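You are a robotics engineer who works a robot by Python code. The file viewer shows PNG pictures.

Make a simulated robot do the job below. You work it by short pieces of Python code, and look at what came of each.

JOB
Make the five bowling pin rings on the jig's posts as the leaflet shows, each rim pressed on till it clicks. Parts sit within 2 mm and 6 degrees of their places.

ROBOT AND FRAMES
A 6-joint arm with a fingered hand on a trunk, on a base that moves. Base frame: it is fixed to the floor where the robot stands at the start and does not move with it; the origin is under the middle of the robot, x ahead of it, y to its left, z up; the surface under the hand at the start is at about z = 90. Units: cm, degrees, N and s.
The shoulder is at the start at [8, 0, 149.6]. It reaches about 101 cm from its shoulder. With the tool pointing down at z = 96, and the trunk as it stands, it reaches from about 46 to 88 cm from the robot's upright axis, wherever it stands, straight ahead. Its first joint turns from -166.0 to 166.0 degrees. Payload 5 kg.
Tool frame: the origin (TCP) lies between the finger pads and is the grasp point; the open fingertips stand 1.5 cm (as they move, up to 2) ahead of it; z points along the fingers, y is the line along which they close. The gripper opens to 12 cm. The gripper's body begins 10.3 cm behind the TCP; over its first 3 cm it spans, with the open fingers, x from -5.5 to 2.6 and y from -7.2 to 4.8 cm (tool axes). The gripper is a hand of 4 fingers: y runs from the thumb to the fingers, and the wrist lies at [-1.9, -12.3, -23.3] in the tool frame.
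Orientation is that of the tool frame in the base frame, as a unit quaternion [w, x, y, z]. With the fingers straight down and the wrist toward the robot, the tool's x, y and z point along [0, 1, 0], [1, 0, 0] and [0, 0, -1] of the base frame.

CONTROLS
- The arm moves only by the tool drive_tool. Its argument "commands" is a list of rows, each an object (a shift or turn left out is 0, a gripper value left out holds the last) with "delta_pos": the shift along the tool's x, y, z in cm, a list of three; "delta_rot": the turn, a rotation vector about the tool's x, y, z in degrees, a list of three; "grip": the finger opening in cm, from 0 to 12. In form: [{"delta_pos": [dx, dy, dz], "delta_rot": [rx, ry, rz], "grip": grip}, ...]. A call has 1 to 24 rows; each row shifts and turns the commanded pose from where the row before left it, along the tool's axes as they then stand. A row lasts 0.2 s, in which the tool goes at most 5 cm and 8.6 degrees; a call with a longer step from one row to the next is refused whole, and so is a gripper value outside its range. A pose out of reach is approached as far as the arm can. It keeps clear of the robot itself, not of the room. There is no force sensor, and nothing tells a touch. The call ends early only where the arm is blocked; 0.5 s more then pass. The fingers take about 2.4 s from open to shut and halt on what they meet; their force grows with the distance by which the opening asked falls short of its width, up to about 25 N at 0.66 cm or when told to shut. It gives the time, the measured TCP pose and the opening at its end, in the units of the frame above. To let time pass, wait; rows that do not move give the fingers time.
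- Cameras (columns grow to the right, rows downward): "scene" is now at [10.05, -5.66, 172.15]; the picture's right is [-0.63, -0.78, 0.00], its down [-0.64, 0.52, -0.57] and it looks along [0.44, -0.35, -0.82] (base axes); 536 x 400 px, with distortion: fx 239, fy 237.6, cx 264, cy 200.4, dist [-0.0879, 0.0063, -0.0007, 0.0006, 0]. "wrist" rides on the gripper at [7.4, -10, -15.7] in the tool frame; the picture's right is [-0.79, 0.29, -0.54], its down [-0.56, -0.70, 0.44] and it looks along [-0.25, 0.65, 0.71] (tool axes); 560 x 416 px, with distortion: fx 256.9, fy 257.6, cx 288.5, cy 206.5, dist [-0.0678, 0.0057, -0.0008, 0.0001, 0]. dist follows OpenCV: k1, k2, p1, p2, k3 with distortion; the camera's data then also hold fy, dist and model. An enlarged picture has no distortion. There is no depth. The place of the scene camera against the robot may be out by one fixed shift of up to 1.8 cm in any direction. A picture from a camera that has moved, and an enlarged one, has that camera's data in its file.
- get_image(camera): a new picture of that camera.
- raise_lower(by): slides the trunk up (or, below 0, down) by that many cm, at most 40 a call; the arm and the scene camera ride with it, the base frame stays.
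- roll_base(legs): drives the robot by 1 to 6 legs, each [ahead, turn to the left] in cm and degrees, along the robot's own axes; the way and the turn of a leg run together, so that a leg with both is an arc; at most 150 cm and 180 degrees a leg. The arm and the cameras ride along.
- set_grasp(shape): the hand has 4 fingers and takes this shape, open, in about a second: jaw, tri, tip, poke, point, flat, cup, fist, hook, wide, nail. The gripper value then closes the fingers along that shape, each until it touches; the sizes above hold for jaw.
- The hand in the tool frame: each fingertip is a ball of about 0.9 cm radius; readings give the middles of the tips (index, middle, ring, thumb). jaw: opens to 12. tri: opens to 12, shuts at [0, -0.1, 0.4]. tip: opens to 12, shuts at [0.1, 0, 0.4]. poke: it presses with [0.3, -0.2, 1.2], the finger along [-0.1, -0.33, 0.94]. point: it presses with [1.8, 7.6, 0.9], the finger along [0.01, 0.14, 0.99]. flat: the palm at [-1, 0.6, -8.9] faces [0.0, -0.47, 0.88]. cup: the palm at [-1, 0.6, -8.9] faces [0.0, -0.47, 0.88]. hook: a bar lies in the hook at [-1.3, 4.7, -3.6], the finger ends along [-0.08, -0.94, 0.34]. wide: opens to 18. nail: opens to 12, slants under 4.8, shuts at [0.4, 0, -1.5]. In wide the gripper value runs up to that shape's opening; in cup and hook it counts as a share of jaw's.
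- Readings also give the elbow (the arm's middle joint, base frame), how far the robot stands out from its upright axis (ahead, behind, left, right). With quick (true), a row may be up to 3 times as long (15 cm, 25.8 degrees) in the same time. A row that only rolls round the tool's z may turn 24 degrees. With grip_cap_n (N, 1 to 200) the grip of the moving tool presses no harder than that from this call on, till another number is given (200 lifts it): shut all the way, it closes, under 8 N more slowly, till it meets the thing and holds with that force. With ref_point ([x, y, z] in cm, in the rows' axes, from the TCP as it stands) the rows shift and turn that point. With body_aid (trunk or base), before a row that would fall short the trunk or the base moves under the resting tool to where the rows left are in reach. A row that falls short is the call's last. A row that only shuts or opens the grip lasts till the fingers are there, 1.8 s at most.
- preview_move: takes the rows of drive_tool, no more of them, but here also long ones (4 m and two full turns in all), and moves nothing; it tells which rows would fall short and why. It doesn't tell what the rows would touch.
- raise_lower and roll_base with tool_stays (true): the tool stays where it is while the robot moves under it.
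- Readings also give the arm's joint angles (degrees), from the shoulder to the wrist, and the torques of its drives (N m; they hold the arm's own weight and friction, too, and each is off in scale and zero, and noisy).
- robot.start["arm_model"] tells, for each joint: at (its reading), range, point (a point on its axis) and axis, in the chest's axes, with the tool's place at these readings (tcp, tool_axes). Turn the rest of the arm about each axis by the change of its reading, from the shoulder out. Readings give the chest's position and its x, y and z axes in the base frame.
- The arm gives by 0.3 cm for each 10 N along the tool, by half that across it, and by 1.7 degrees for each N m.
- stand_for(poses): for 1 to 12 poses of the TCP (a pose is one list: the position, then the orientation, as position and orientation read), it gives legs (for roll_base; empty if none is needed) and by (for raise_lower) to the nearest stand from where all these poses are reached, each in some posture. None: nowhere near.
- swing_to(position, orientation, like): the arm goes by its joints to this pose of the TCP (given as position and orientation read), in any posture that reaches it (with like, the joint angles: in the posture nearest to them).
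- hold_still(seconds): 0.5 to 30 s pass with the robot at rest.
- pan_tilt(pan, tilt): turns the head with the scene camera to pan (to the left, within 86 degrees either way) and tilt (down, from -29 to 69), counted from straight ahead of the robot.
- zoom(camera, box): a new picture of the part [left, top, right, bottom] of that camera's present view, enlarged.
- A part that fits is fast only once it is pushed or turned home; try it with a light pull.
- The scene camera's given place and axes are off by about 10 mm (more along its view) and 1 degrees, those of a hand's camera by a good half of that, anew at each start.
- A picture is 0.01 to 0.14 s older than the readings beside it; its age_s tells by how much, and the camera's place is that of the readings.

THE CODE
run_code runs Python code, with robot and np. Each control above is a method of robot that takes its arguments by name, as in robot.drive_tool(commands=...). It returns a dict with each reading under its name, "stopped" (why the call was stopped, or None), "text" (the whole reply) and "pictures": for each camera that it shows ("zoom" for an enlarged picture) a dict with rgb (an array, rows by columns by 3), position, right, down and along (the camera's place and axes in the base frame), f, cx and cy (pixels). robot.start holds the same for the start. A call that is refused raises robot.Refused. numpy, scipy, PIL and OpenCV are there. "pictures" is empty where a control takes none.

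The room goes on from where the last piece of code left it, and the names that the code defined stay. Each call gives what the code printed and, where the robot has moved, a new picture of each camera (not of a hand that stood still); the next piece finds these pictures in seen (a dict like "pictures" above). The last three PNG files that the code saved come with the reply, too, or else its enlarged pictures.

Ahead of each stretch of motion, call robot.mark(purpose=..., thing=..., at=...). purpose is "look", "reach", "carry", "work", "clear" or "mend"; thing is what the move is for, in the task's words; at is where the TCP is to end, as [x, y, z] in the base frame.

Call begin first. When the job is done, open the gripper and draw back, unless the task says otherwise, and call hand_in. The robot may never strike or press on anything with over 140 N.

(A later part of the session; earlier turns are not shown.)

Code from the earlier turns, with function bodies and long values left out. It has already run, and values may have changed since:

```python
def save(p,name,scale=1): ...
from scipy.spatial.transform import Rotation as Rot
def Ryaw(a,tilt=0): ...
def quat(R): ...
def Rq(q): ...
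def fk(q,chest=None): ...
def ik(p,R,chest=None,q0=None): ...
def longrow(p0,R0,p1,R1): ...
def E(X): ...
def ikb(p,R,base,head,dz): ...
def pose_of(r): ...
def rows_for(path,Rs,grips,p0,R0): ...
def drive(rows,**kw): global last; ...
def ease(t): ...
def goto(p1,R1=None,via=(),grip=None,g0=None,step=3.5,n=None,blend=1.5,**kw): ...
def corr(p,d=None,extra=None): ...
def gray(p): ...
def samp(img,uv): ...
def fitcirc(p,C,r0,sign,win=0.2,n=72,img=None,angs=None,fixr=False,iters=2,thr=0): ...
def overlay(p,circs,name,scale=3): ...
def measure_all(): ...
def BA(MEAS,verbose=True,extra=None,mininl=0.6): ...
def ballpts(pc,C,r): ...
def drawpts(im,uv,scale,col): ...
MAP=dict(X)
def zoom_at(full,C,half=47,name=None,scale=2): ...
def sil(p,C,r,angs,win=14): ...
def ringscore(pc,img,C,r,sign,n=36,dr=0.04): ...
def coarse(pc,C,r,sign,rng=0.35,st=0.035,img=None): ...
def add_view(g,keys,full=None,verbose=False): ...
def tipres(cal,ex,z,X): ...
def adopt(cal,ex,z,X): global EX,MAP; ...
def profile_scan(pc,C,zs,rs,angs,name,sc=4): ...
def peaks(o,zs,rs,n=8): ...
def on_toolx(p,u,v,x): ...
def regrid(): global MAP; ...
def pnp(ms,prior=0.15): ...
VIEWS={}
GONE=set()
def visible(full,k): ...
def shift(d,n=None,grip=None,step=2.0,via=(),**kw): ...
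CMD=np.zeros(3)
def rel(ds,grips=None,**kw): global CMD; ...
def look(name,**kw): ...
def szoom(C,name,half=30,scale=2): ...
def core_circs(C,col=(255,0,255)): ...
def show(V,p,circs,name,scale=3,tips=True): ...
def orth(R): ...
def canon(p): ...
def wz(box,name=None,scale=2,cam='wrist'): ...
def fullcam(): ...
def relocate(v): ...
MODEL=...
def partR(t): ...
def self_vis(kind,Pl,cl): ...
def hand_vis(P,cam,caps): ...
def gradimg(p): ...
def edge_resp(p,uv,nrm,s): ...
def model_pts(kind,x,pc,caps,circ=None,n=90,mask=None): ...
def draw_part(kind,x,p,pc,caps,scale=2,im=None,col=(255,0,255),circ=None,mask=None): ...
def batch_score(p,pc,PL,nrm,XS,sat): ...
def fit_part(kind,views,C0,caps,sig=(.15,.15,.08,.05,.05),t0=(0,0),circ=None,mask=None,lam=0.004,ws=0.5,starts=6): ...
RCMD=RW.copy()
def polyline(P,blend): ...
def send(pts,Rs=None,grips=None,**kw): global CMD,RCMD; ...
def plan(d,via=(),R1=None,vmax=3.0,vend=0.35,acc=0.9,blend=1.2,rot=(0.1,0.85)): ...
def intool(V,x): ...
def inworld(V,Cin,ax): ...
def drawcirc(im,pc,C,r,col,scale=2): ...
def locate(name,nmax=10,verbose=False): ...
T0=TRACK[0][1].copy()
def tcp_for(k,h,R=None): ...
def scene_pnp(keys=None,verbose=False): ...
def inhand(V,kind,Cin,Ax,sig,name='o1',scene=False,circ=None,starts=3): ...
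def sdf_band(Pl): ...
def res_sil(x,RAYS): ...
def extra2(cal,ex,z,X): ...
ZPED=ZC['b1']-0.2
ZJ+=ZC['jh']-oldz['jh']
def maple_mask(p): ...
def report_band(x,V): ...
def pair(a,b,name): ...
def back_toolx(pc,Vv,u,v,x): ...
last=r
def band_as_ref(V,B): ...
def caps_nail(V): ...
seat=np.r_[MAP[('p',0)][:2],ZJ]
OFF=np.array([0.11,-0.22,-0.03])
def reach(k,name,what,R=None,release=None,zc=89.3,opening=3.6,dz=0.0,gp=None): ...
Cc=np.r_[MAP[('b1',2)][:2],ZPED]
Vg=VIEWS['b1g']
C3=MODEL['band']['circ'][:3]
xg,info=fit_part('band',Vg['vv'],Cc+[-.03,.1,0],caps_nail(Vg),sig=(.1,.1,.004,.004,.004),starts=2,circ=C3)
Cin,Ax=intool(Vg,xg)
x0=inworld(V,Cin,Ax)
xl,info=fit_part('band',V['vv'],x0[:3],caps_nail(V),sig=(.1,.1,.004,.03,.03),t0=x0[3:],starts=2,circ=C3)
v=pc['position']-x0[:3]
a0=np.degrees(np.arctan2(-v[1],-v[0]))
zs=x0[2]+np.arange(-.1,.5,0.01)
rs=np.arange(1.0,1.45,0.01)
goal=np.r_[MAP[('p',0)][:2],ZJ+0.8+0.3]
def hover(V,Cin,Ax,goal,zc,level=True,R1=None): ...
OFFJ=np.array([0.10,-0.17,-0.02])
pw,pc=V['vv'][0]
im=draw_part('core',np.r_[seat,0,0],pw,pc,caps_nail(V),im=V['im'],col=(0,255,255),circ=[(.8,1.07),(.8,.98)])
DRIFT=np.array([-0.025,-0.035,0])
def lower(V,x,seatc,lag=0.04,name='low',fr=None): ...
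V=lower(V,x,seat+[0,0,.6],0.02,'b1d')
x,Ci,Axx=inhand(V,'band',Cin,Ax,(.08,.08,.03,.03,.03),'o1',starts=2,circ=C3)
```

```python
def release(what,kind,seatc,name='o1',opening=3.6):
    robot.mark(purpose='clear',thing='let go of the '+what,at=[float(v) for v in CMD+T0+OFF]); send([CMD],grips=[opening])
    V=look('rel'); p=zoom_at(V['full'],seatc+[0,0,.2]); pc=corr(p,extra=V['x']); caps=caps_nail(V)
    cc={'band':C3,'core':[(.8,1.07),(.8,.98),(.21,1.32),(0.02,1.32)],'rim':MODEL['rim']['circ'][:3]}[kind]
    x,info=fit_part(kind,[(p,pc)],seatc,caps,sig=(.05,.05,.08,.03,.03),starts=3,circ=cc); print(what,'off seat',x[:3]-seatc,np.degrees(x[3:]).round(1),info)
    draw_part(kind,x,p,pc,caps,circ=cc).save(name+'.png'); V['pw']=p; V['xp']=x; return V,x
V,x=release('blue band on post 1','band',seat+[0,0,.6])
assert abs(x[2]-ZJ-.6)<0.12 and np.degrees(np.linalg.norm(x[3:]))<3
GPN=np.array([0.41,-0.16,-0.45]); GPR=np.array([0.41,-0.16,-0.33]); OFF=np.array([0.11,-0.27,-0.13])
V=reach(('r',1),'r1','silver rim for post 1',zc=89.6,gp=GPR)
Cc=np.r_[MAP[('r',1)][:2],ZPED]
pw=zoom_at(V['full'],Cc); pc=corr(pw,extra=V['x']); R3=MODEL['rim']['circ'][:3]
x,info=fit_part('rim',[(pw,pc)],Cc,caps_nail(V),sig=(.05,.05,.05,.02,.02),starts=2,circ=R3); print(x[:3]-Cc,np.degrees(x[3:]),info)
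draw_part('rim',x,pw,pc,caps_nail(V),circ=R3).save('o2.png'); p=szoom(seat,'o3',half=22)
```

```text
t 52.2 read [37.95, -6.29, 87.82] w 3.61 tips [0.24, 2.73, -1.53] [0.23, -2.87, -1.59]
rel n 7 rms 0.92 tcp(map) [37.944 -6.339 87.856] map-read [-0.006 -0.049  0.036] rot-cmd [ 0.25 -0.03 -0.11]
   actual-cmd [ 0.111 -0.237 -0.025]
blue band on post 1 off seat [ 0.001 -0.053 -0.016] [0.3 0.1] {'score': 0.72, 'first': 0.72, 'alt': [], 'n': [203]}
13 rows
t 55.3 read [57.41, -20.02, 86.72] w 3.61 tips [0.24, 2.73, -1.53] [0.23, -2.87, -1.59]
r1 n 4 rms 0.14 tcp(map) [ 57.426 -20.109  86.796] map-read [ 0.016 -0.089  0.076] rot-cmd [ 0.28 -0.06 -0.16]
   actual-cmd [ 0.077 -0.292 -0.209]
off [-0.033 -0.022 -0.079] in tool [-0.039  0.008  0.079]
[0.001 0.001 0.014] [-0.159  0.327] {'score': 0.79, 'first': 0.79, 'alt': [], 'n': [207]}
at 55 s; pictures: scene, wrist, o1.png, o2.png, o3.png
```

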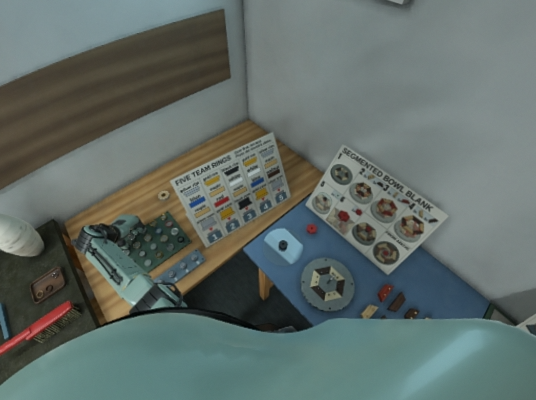

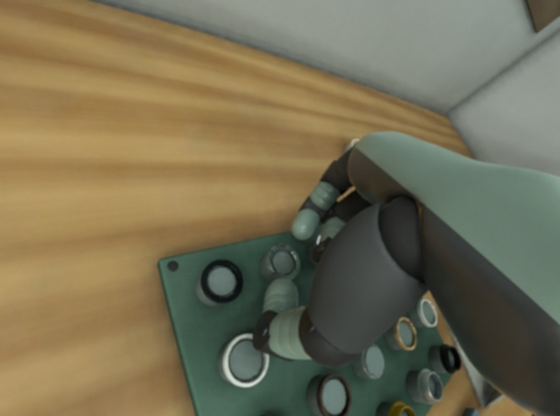

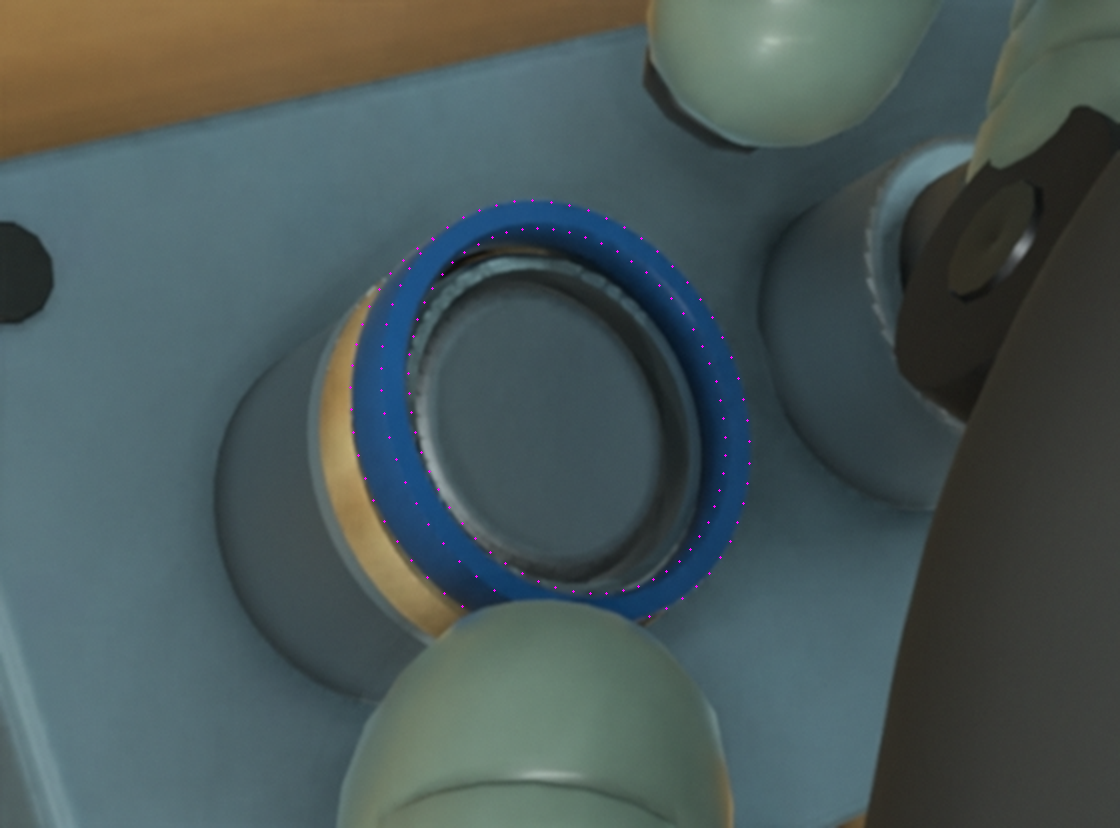

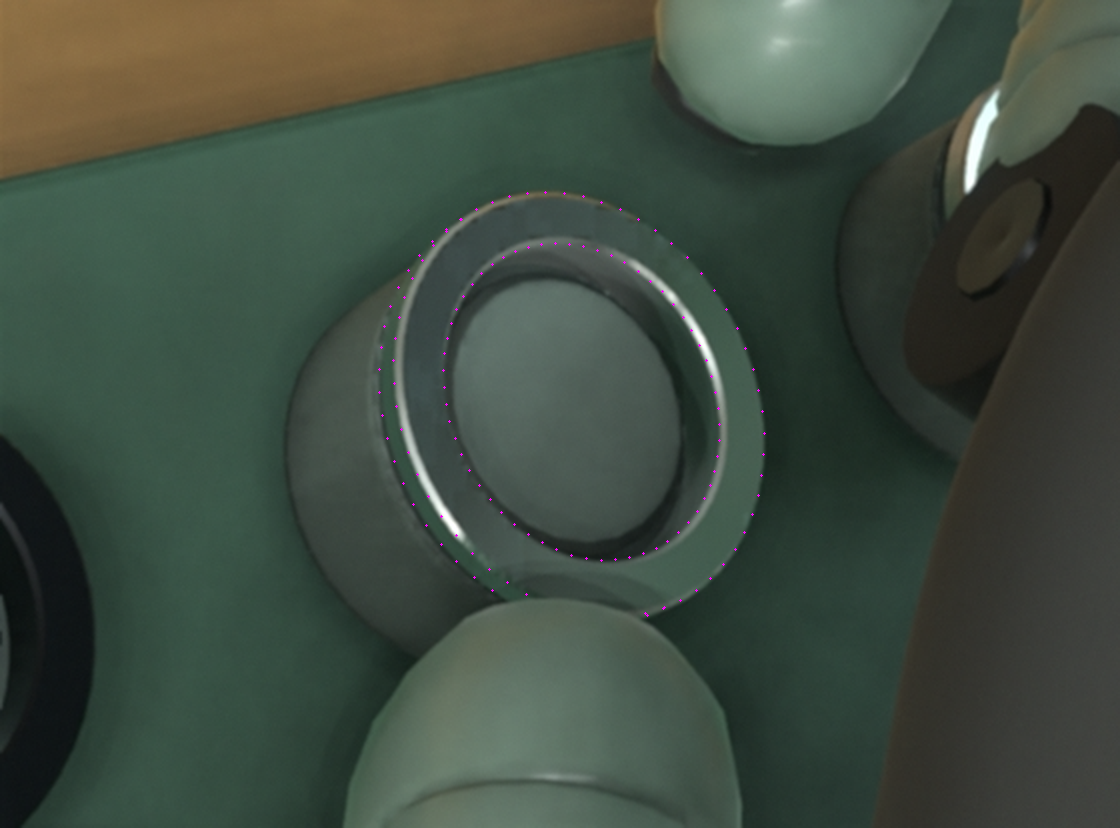

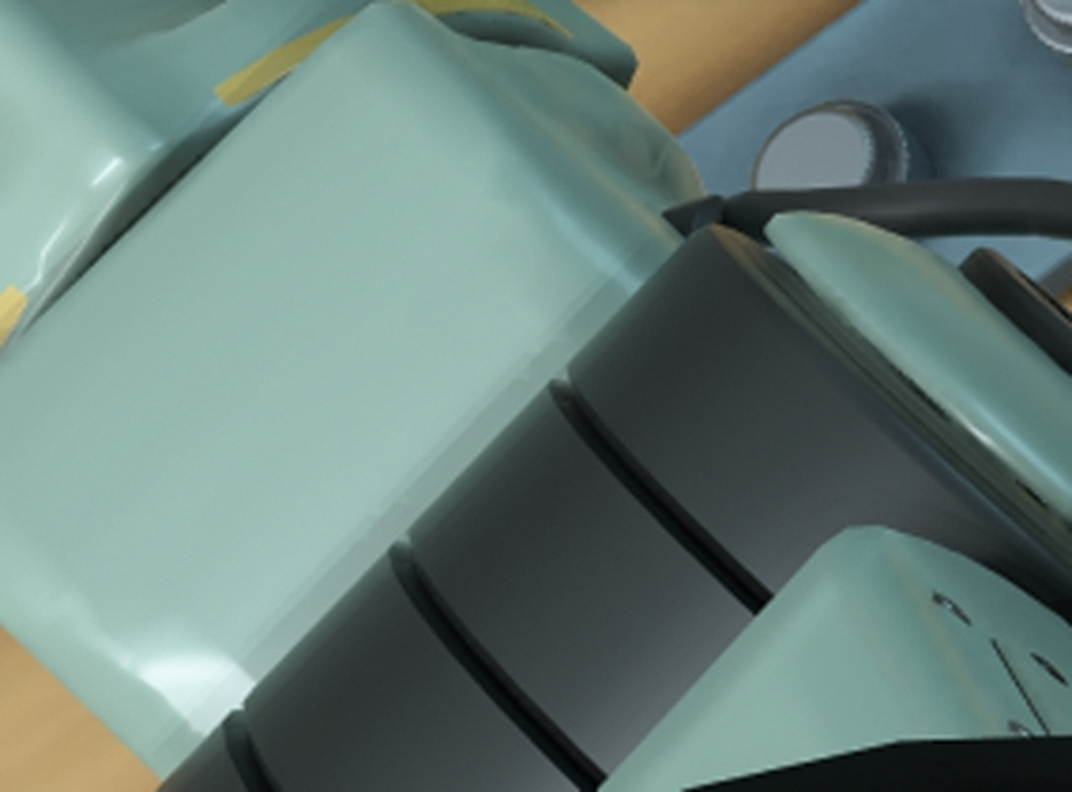

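```python
CIRC={'band':C3,'core':[(.8,1.07),(.8,.98),(.21,1.32),(0.02,1.32)],'rim':R3}
def pinch(V,k,kind,name,gp,thr=0.06,zthr=0.05,cap=5):
    Cc=np.r_[MAP[k][:2],ZPED]; tgt=Cc-V['R']@gp; d=tgt-V['tcp']
    if np.linalg.norm(d[:2])<thr and abs(d[2])<zthr: send([CMD,CMD],grips=[0,None],grip_cap_n=cap)
    else: print('correct',d); send([CMD+d]*4,grips=[None,None,0,None],grip_cap_n=cap)
    V=look(name); Cin,Ax=intool(V,np.r_[Cc,0,0]); print('nominal in tool',Cin)
    x,C1,A1=inhand(V,kind,Cin,Ax,(.1,.1,.05,.04,.04),'o1',circ=CIRC[kind]); print('free fit: moved on peg',x[:3]-Cc)
    V['free']=x
    xg,info=fit_part(kind,V['vv'],np.r_[x[:2],ZPED],caps_nail(V),sig=(.06,.06,.004,.004,.004),starts=2,circ=CIRC[kind]); Cin,Ax=intool(V,xg); print('level fit',xg[:3]-Cc,'in tool',Cin,info)
    return V,Cin,Ax
V,Cin,Ax=pinch(V,('r',1),'rim','r1g',GPR+[0,0,-.02])
save(V['pw'],'o2.png',2)
```

```text
correct [0.033 0.024 0.057]
t 57.5 read [57.44, -20.02, 86.99] w 1.74 tips [0.47, 1.68, -1.38] [0.29, -2.15, -1.57]
r1g n 5 rms 0.22 tcp(map) [ 57.424 -20.089  86.95 ] map-read [-0.016 -0.069 -0.04 ] rot-cmd [ 0.29 -0.1  -0.15]
   actual-cmd [ 0.042 -0.296 -0.113]
nominal in tool [ 0.444 -0.151 -0.253]
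rim at [ 57.79  -19.767  87.205] tilt [-0.   0.2] in tool [ 0.457 -0.172 -0.254] {'score': 0.796, 'first': 0.795, 'alt': [], 'n': [156]}
free fit: moved on peg [0.005 0.024 0.001]
level fit [0.005 0.024 0.   ] in tool [ 0.458 -0.172 -0.253] {'score': 0.796, 'first': 0.796, 'alt': [], 'n': [156]}
at 57 s; pictures: scene, wrist, o1.png, o2.png
```

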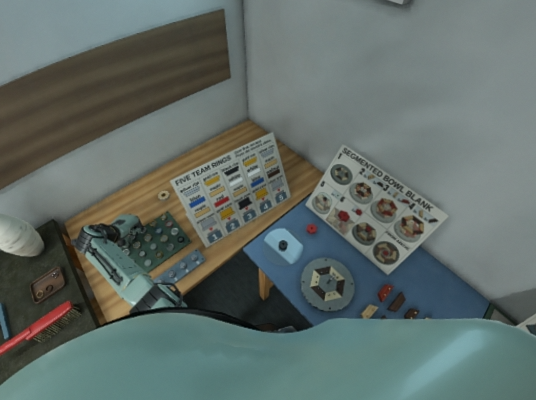

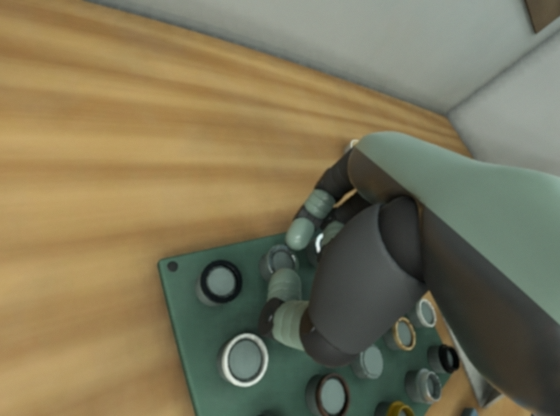

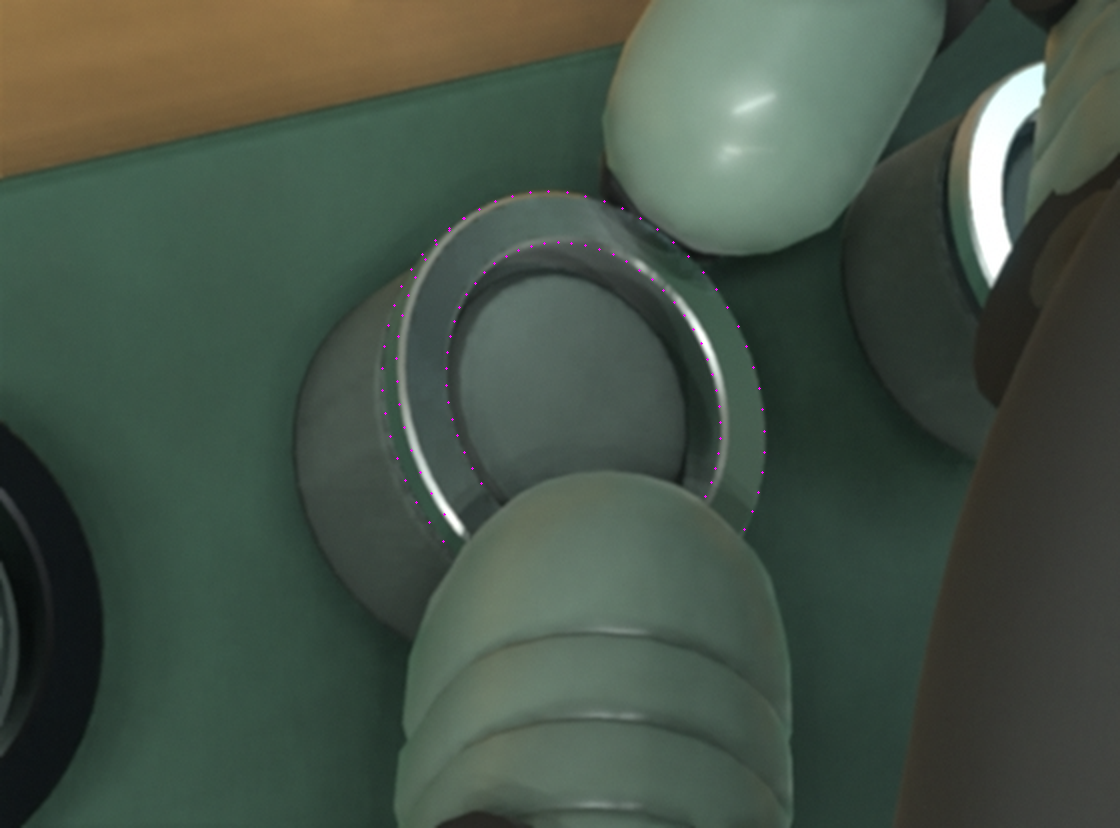

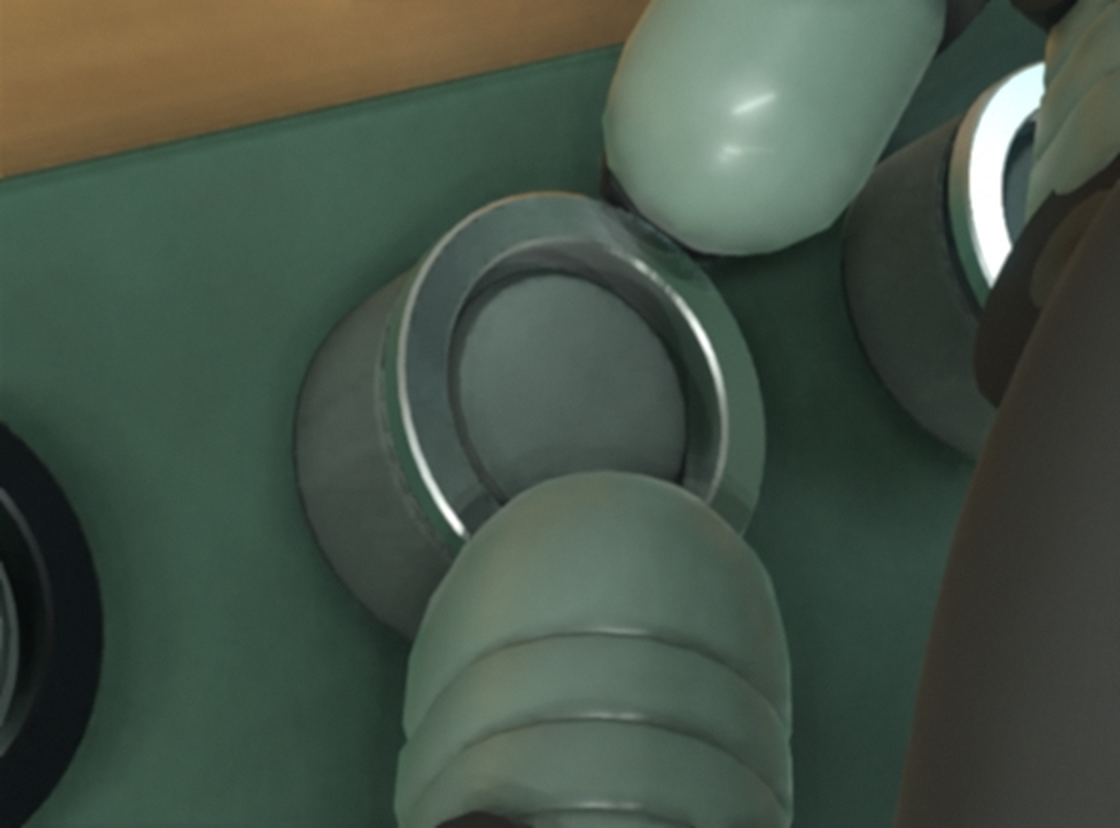

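```python
robot.mark(purpose='carry',thing='silver rim to post 1',at=[37.9,-6.3,88.2])
send([CMD+[0,0,.25],CMD+[0,0,.6]]); GONE.add(('r',1))
V=look('r1l'); x,Ci,Axx=inhand(V,'rim',Cin,Ax,(.1,.1,.1,.06,.06),'o1',starts=4,circ=R3); print(x[:3]-Cc,Ci-Cin,Axx)
```

```text
t 58.3 read [57.31, -19.96, 87.51] w 1.73 tips [0.47, 1.68, -1.38] [0.29, -2.15, -1.57]
r1l n 6 rms 0.70 tcp(map) [ 57.445 -20.028  87.609] map-read [ 0.135 -0.068  0.099] rot-cmd [ 0.26 -0.09 -0.13]
   actual-cmd [ 0.063 -0.235 -0.053]
rim at [ 57.808 -19.694  87.883] tilt [0.4 0.6] in tool [ 0.459 -0.184 -0.271] {'score': 0.776, 'first': 0.779, 'alt': [], 'n': [157]}
[0.023 0.097 0.678] [ 0.001 -0.012 -0.018] [ 0.011  0.006 -1.   ]
at 58 s; pictures: scene, wrist, o1.png
```

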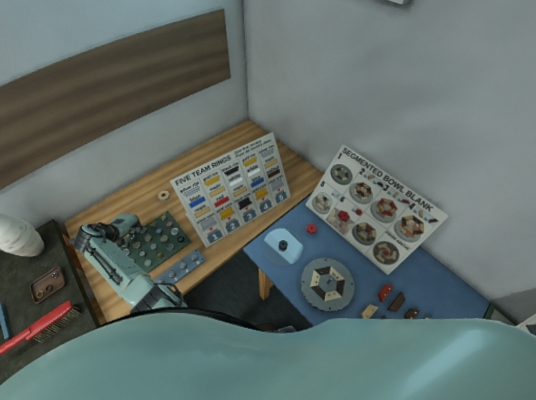

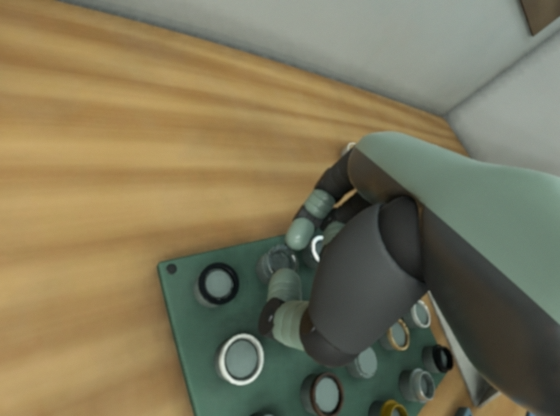

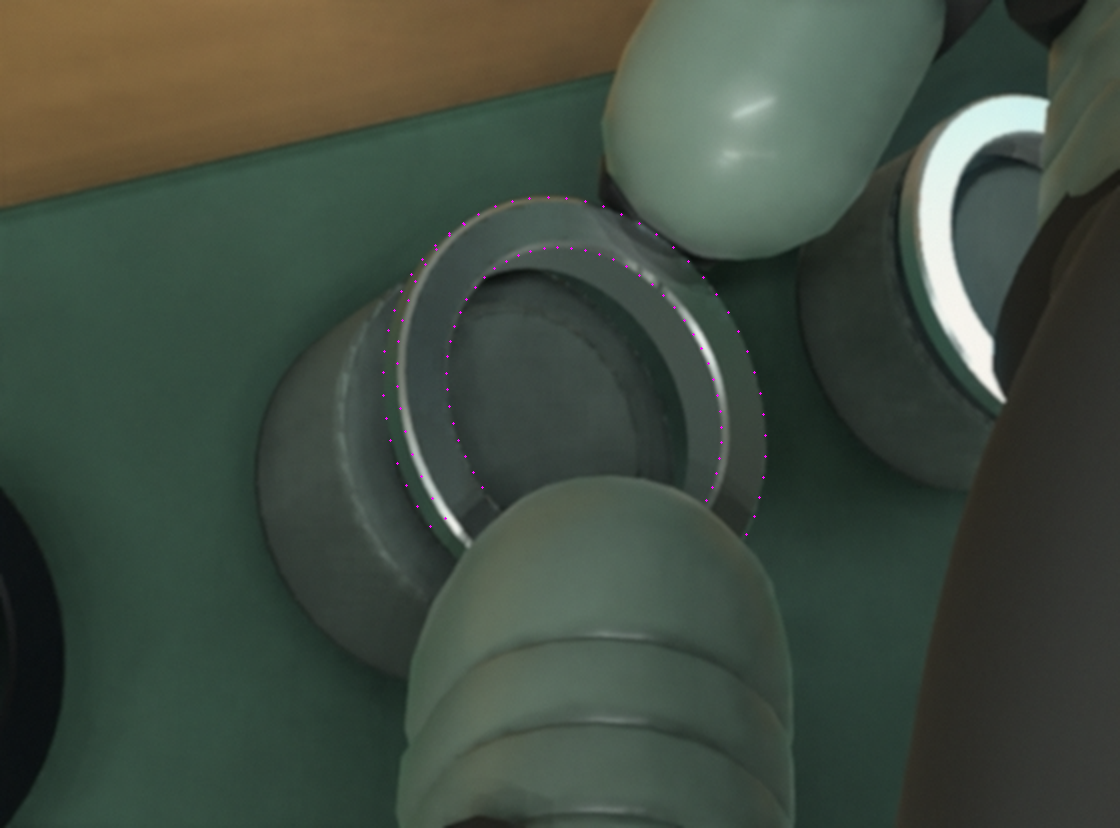

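```python
band_xy=VIEWS['rel']['xp'][:2]; aim=0.6*band_xy+0.4*seat[:2]
OFFJ=np.array([0.13,-0.18,-0.09])
goal=np.r_[aim,ZJ+1.35]
hover(V,Cin,Ax,goal,90.0,level=False)
V=look('r1h')
x,Ci,Axx=inhand(V,'rim',Cin,Ax,(.08,.08,.02,.03,.03),'o1',starts=2,circ=R3); print('rim-goal',x[:3]-goal,'in-hand change',Ci-Cin)
pw,pc=V['vv'][0]; im=draw_part('band',np.r_[band_xy,ZJ+.6,0,0],pw,pc,caps_nail(V),im=V['im'],col=(0,255,255),circ=C3); im.save('o1.png')
```

```text
13 rows [-19.592  13.653   1.124]
t 61.3 read [37.82, -6.32, 88.72] w 1.7 tips [0.47, 1.68, -1.38] [0.29, -2.15, -1.57]
r1h n 7 rms 0.35 tcp(map) [37.883 -6.387 88.688] map-read [ 0.063 -0.067 -0.032] rot-cmd [ 0.21 -0.03 -0.06]
   actual-cmd [ 0.093 -0.247 -0.099]
rim at [38.282 -6.014 88.935] tilt [-0.9  0.1] in tool [ 0.506 -0.206 -0.245] {'score': 0.732, 'first': 0.731, 'alt': [], 'n': [157]}
rim-goal [-0.005 -0.017 -0.017] in-hand change [ 0.048 -0.035  0.008]
at 61 s; pictures: scene, wrist, o1.png
```

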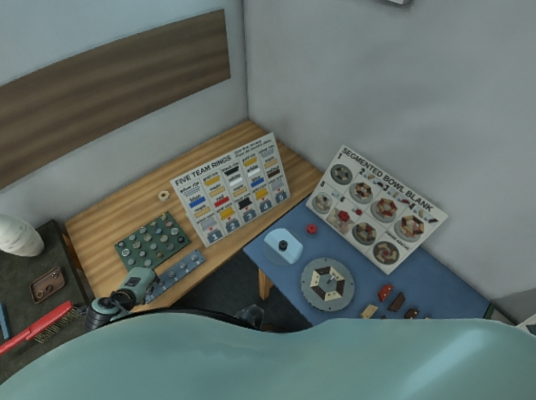

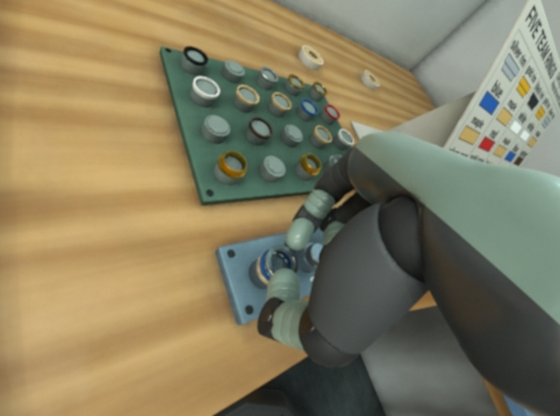

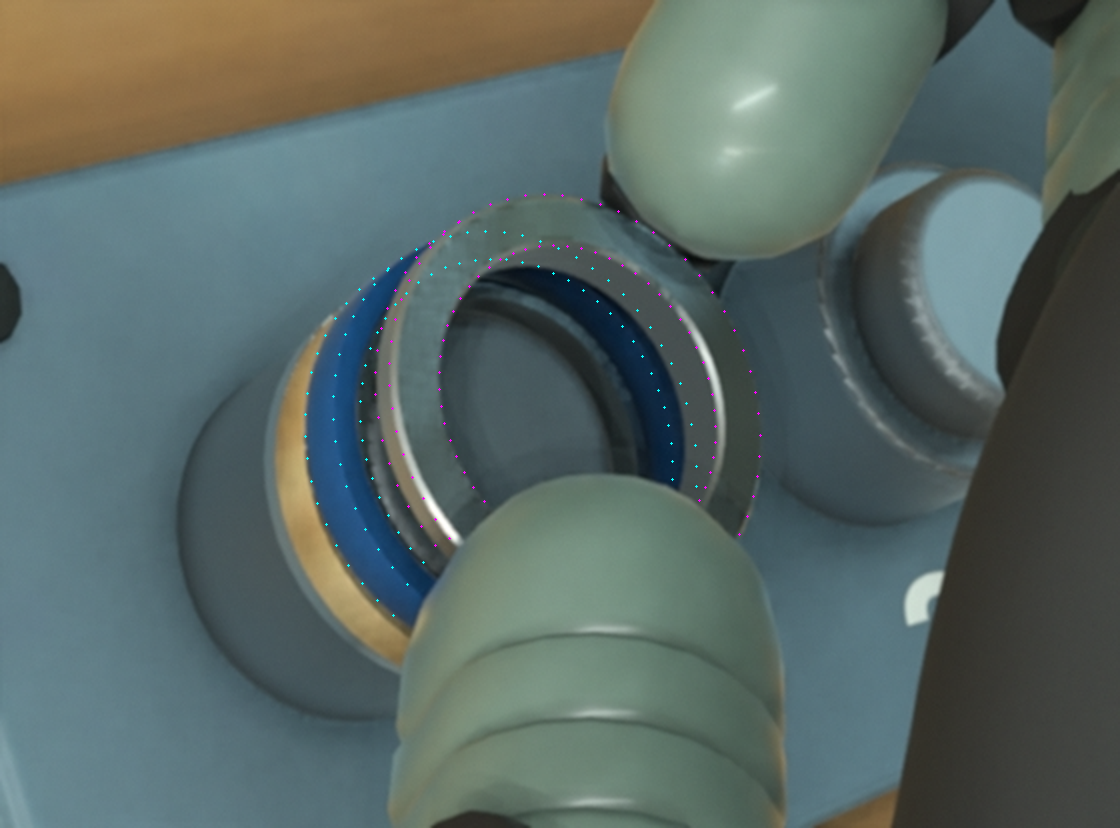

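```python
Cin,Ax=Ci,Axx; DRIFT=np.array([-0.035,-0.04,0])
V=lower(V,x,np.r_[aim,ZJ+.8],0.05,'r1d')
x,Ci,Axx=inhand(V,'rim',Cin,Ax,(.08,.08,.05,.04,.04),'o1',starts=3,circ=R3); print('rim-seat',x[:3]-seat-[0,0,.8],'in-hand change',Ci-Cin,last['joint torques'])
save(V['pw'],'o2.png',2)
```

```text
lateral [0.04  0.057 0.   ] down 0.5832937671174279
t 62.3 read [37.97, -6.18, 88.2] w 1.7 tips [0.47, 1.68, -1.38] [0.29, -2.15, -1.57]
r1d n 7 rms 0.95 tcp(map) [37.872 -6.28  88.222] map-read [-0.098 -0.1    0.022] rot-cmd [ 0.2  -0.02 -0.1 ]
   actual-cmd [ 0.043 -0.197  0.019]
rim at [38.288 -5.917 88.451] tilt [-1.  -2.3] in tool [ 0.519 -0.191 -0.227] {'score': 0.768, 'first': 0.767, 'alt': [], 'n': [156]}
rim-seat [0.003 0.049 0.05 ] in-hand change [0.013 0.015 0.018] [1.44, 11.53, -1.52, 8.26, -0.66, 0.68, 0.24]
at 62 s; pictures: scene, wrist, o1.png, o2.png
```

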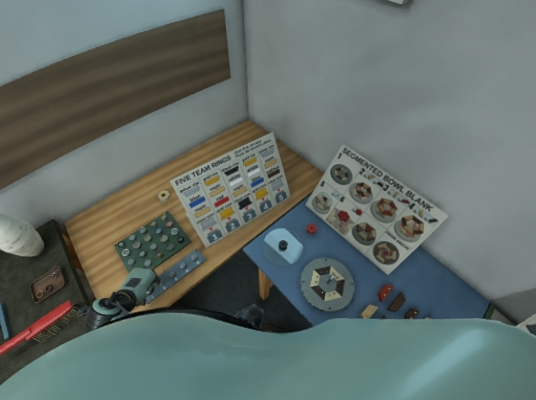

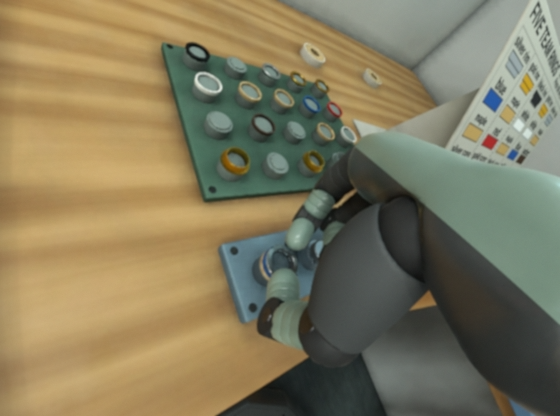

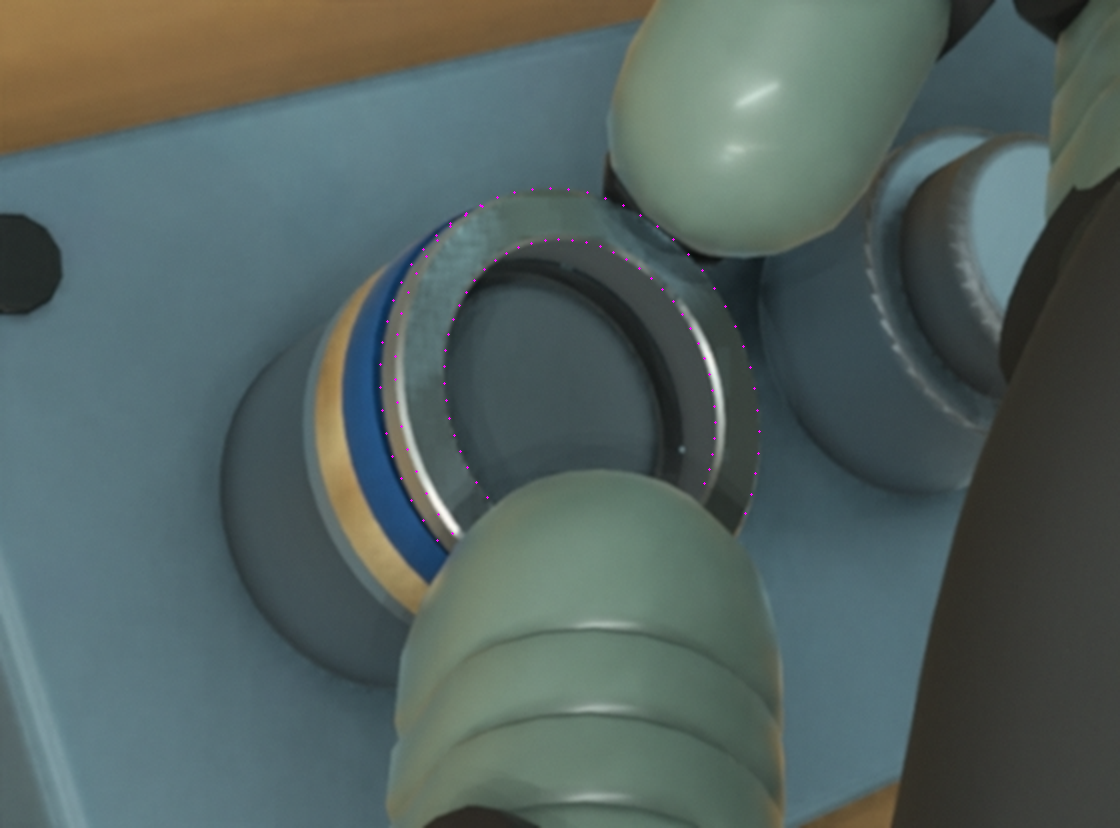

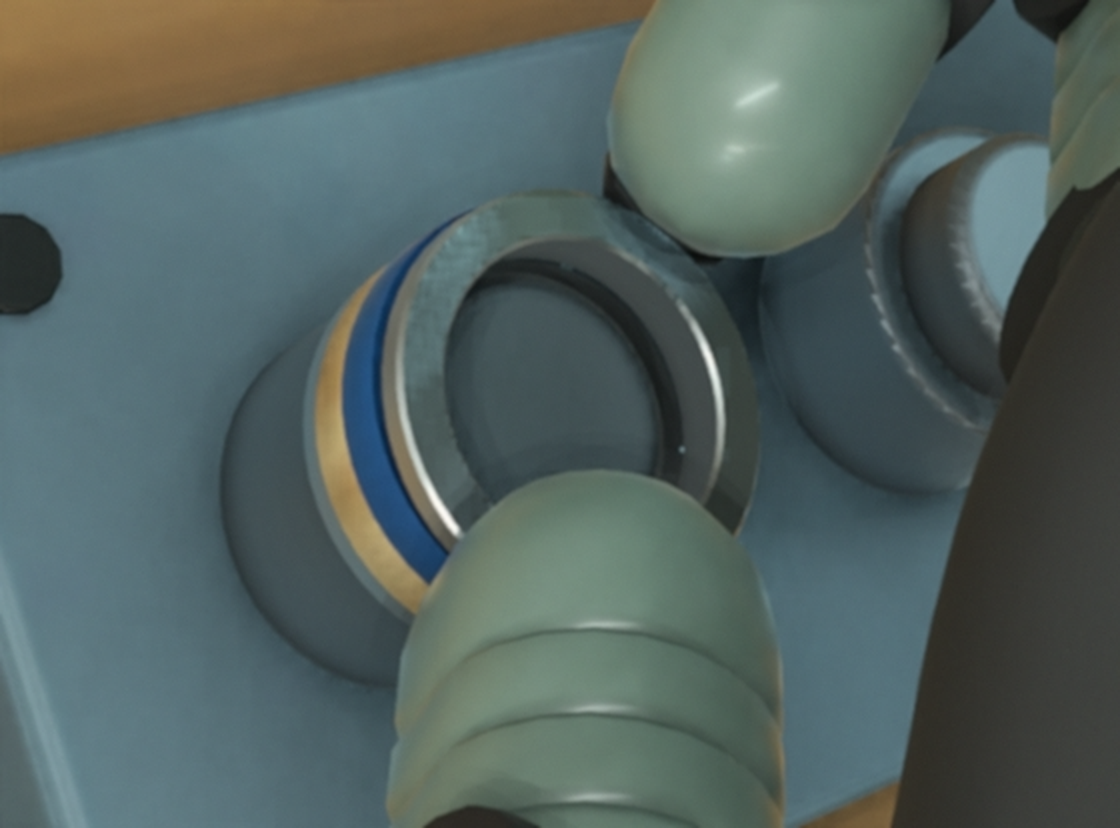

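```python
DRIFT=np.array([-0.04,0,0])
V,x=release('silver rim on post 1','rim',seat+[0,0,.8],opening=3.4)
save(V['pw'],'o2.png',2); print(last['joint torques'])
def rim_stereo(V,seatc,name='o3'):
    fs,xs=scene_pnp(); ps=zoom_at(fs,seatc+[0,0,.2],half=22); pw=zoom_at(V['full'],seatc+[0,0,.2]); vv=[(pw,corr(pw,extra=V['x'])),(ps,corr(ps,extra=xs))]
    x,info=fit_part('rim',vv,seatc,caps_nail(V),sig=(.05,.05,.1,.03,.03),starts=2,circ=R3); print('stereo',x[:3]-seatc,np.degrees(x[3:]).round(1),info)
    draw_part('rim',x,*vv[1],caps_nail(V),circ=R3).save(name+'.png'); return x
p=szoom(seat,'o3',half=22)
```

```text
t 63.6 read [37.87, -6.25, 88.11] w 3.29 tips [0.39, 2.64, -1.42] [0.33, -2.74, -1.56]
rel n 7 rms 0.87 tcp(map) [37.88  -6.28  88.139] map-read [ 0.01  -0.03   0.029] rot-cmd [ 0.26 -0.04 -0.09]
   actual-cmd [ 0.05  -0.197 -0.064]
silver rim on post 1 off seat [-0.019  0.016  0.055] [-0.8  0.4] {'score': 0.765, 'first': 0.765, 'alt': [], 'n': [196]}
[1.72, 12.02, -1.62, 8.4, -1.18, 0.6, 0.23]
at 64 s; pictures: scene, wrist, o1.png, o2.png, o3.png
```

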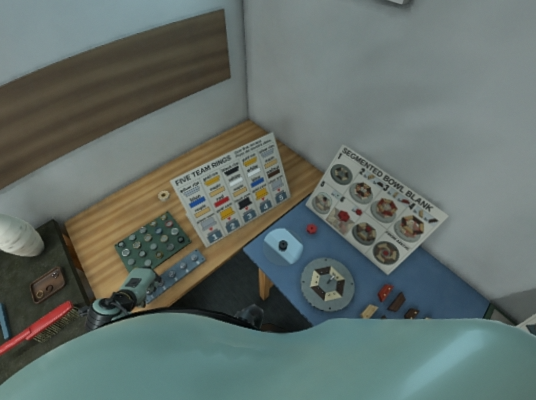

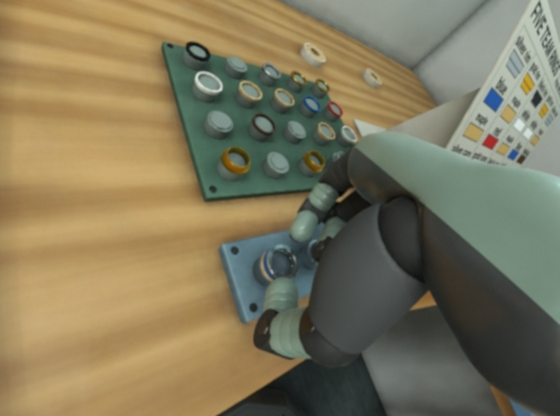

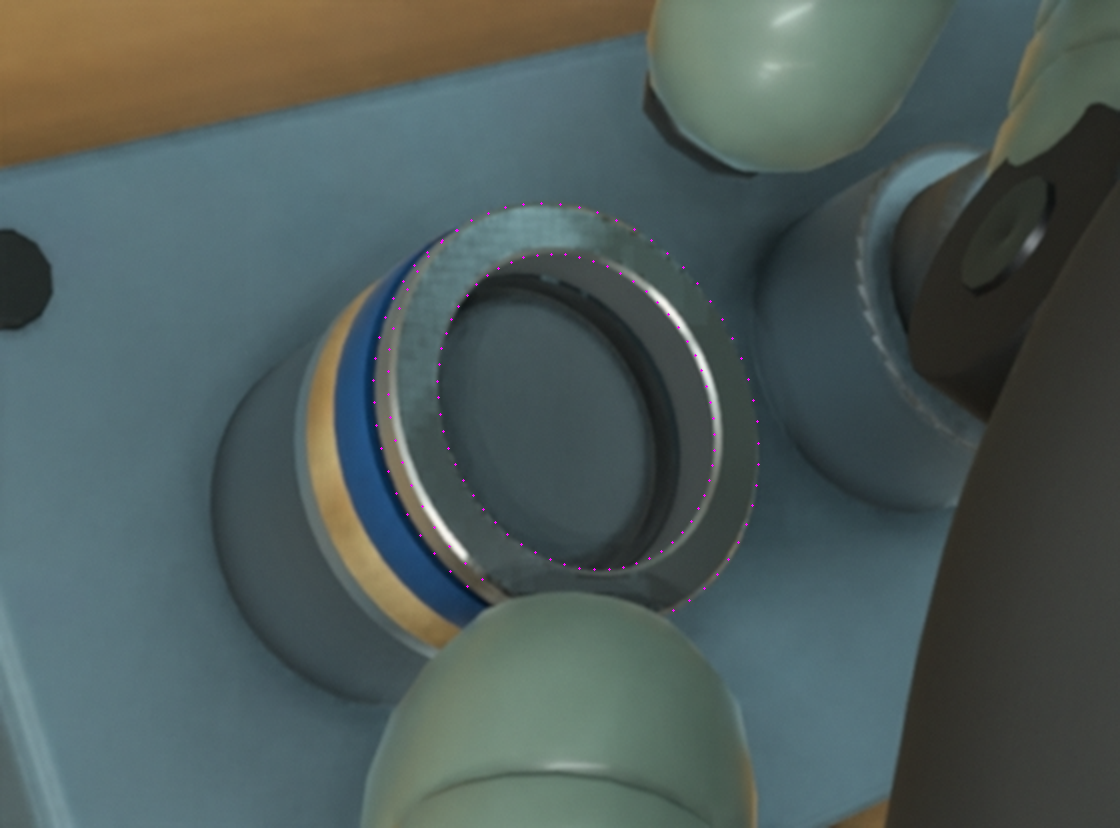

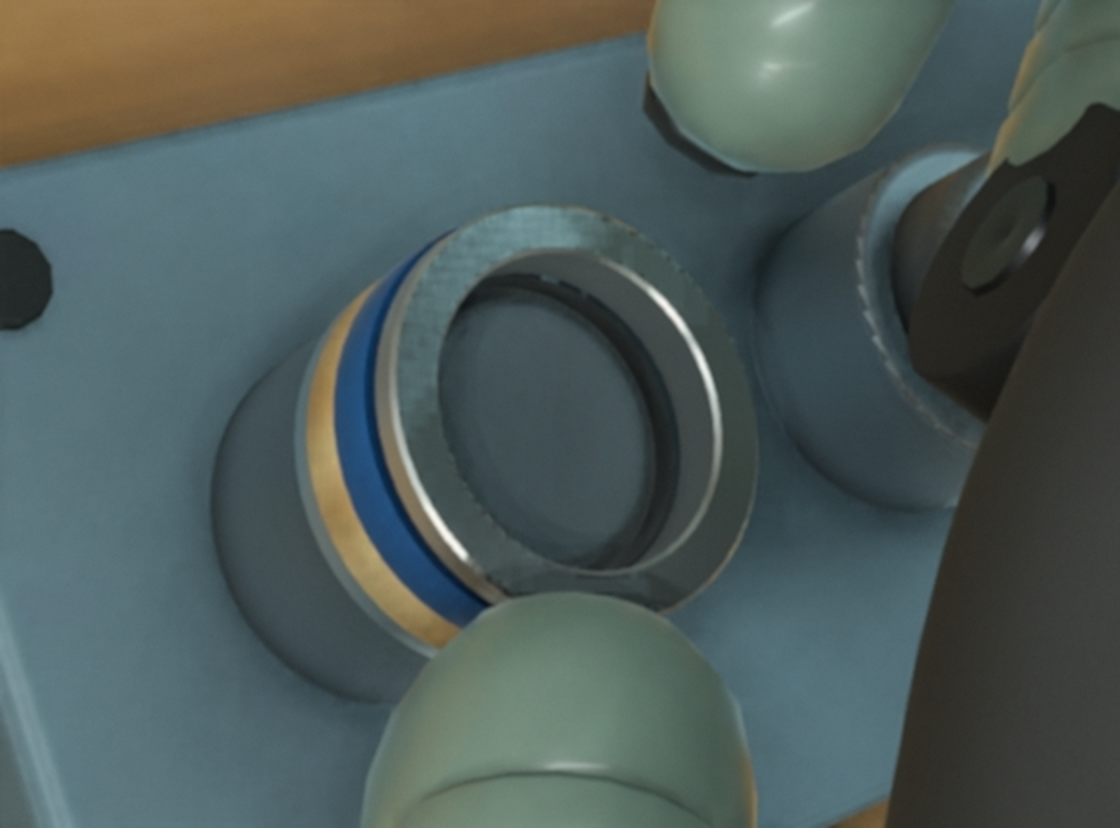

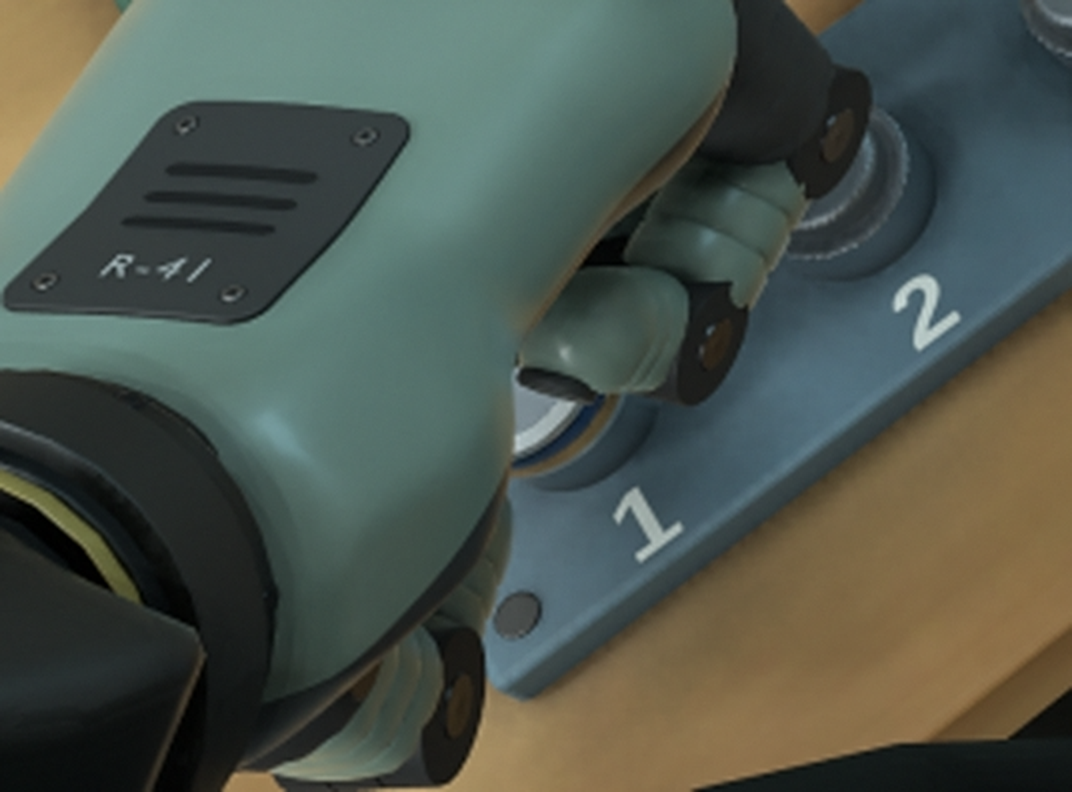

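```python
rimxy=x[:2].copy(); ztop=x[2]+0.4
PP=np.array([0.42,-0.08,-0.55])
tgt=np.r_[rimxy,ztop]-V['R']@PP; d=tgt-V['tcp']; print('touch at',tgt,d)
robot.mark(purpose='work',thing='press the silver rim on post 1 till it clicks',at=[float(v) for v in tgt])
c0=CMD.copy(); top=c0+d+[0,0,.38]
send([c0+[0,0,.35],top,top,top,top,top,top],grips=[None,3.0,2.3,1.6,1.0,0.55,None],grip_cap_n=200)
V=look('p1a'); print(last['joint torques']); tq0=np.array(last['joint torques'])
for i in (0,3): print(V['R'].T@(V['tcp']+V['R']@V['tips'][i]-np.r_[rimxy,ztop]))
p=zoom_at(V['full'],seat+[0,0,1.2]); pc=corr(p,extra=V['x']); im=overlay(p,[],None,2)
for i,rr in ((0,.9),(3,1.0)): drawpts(im,ballpts(pc,V['tcp']+V['R']@V['tips'][i],rr),2,(255,80,0))
im.save('o1.png')
```

```text
touch at [37.903 -6.171 88.305] [0.024 0.109 0.166]
t 66.6 read [37.86, -6.3, 88.74] w 0.47 tips [0.48, 1.16, -1.49] [0.26, -1.22, -1.65]
p1a n 6 rms 0.51 tcp(map) [37.947 -6.251 88.671] map-read [ 0.087  0.049 -0.069] rot-cmd [ 0.26 -0.02 -0.11]
   actual-cmd [ 0.094 -0.276 -0.078]
[1.02, 11.8, -1.36, 8.39, -1.07, 0.68, 0.24]
[ 0.074  1.329 -1.306]
[-0.146 -1.051 -1.466]
at 67 s; pictures: scene, wrist, o1.png
```

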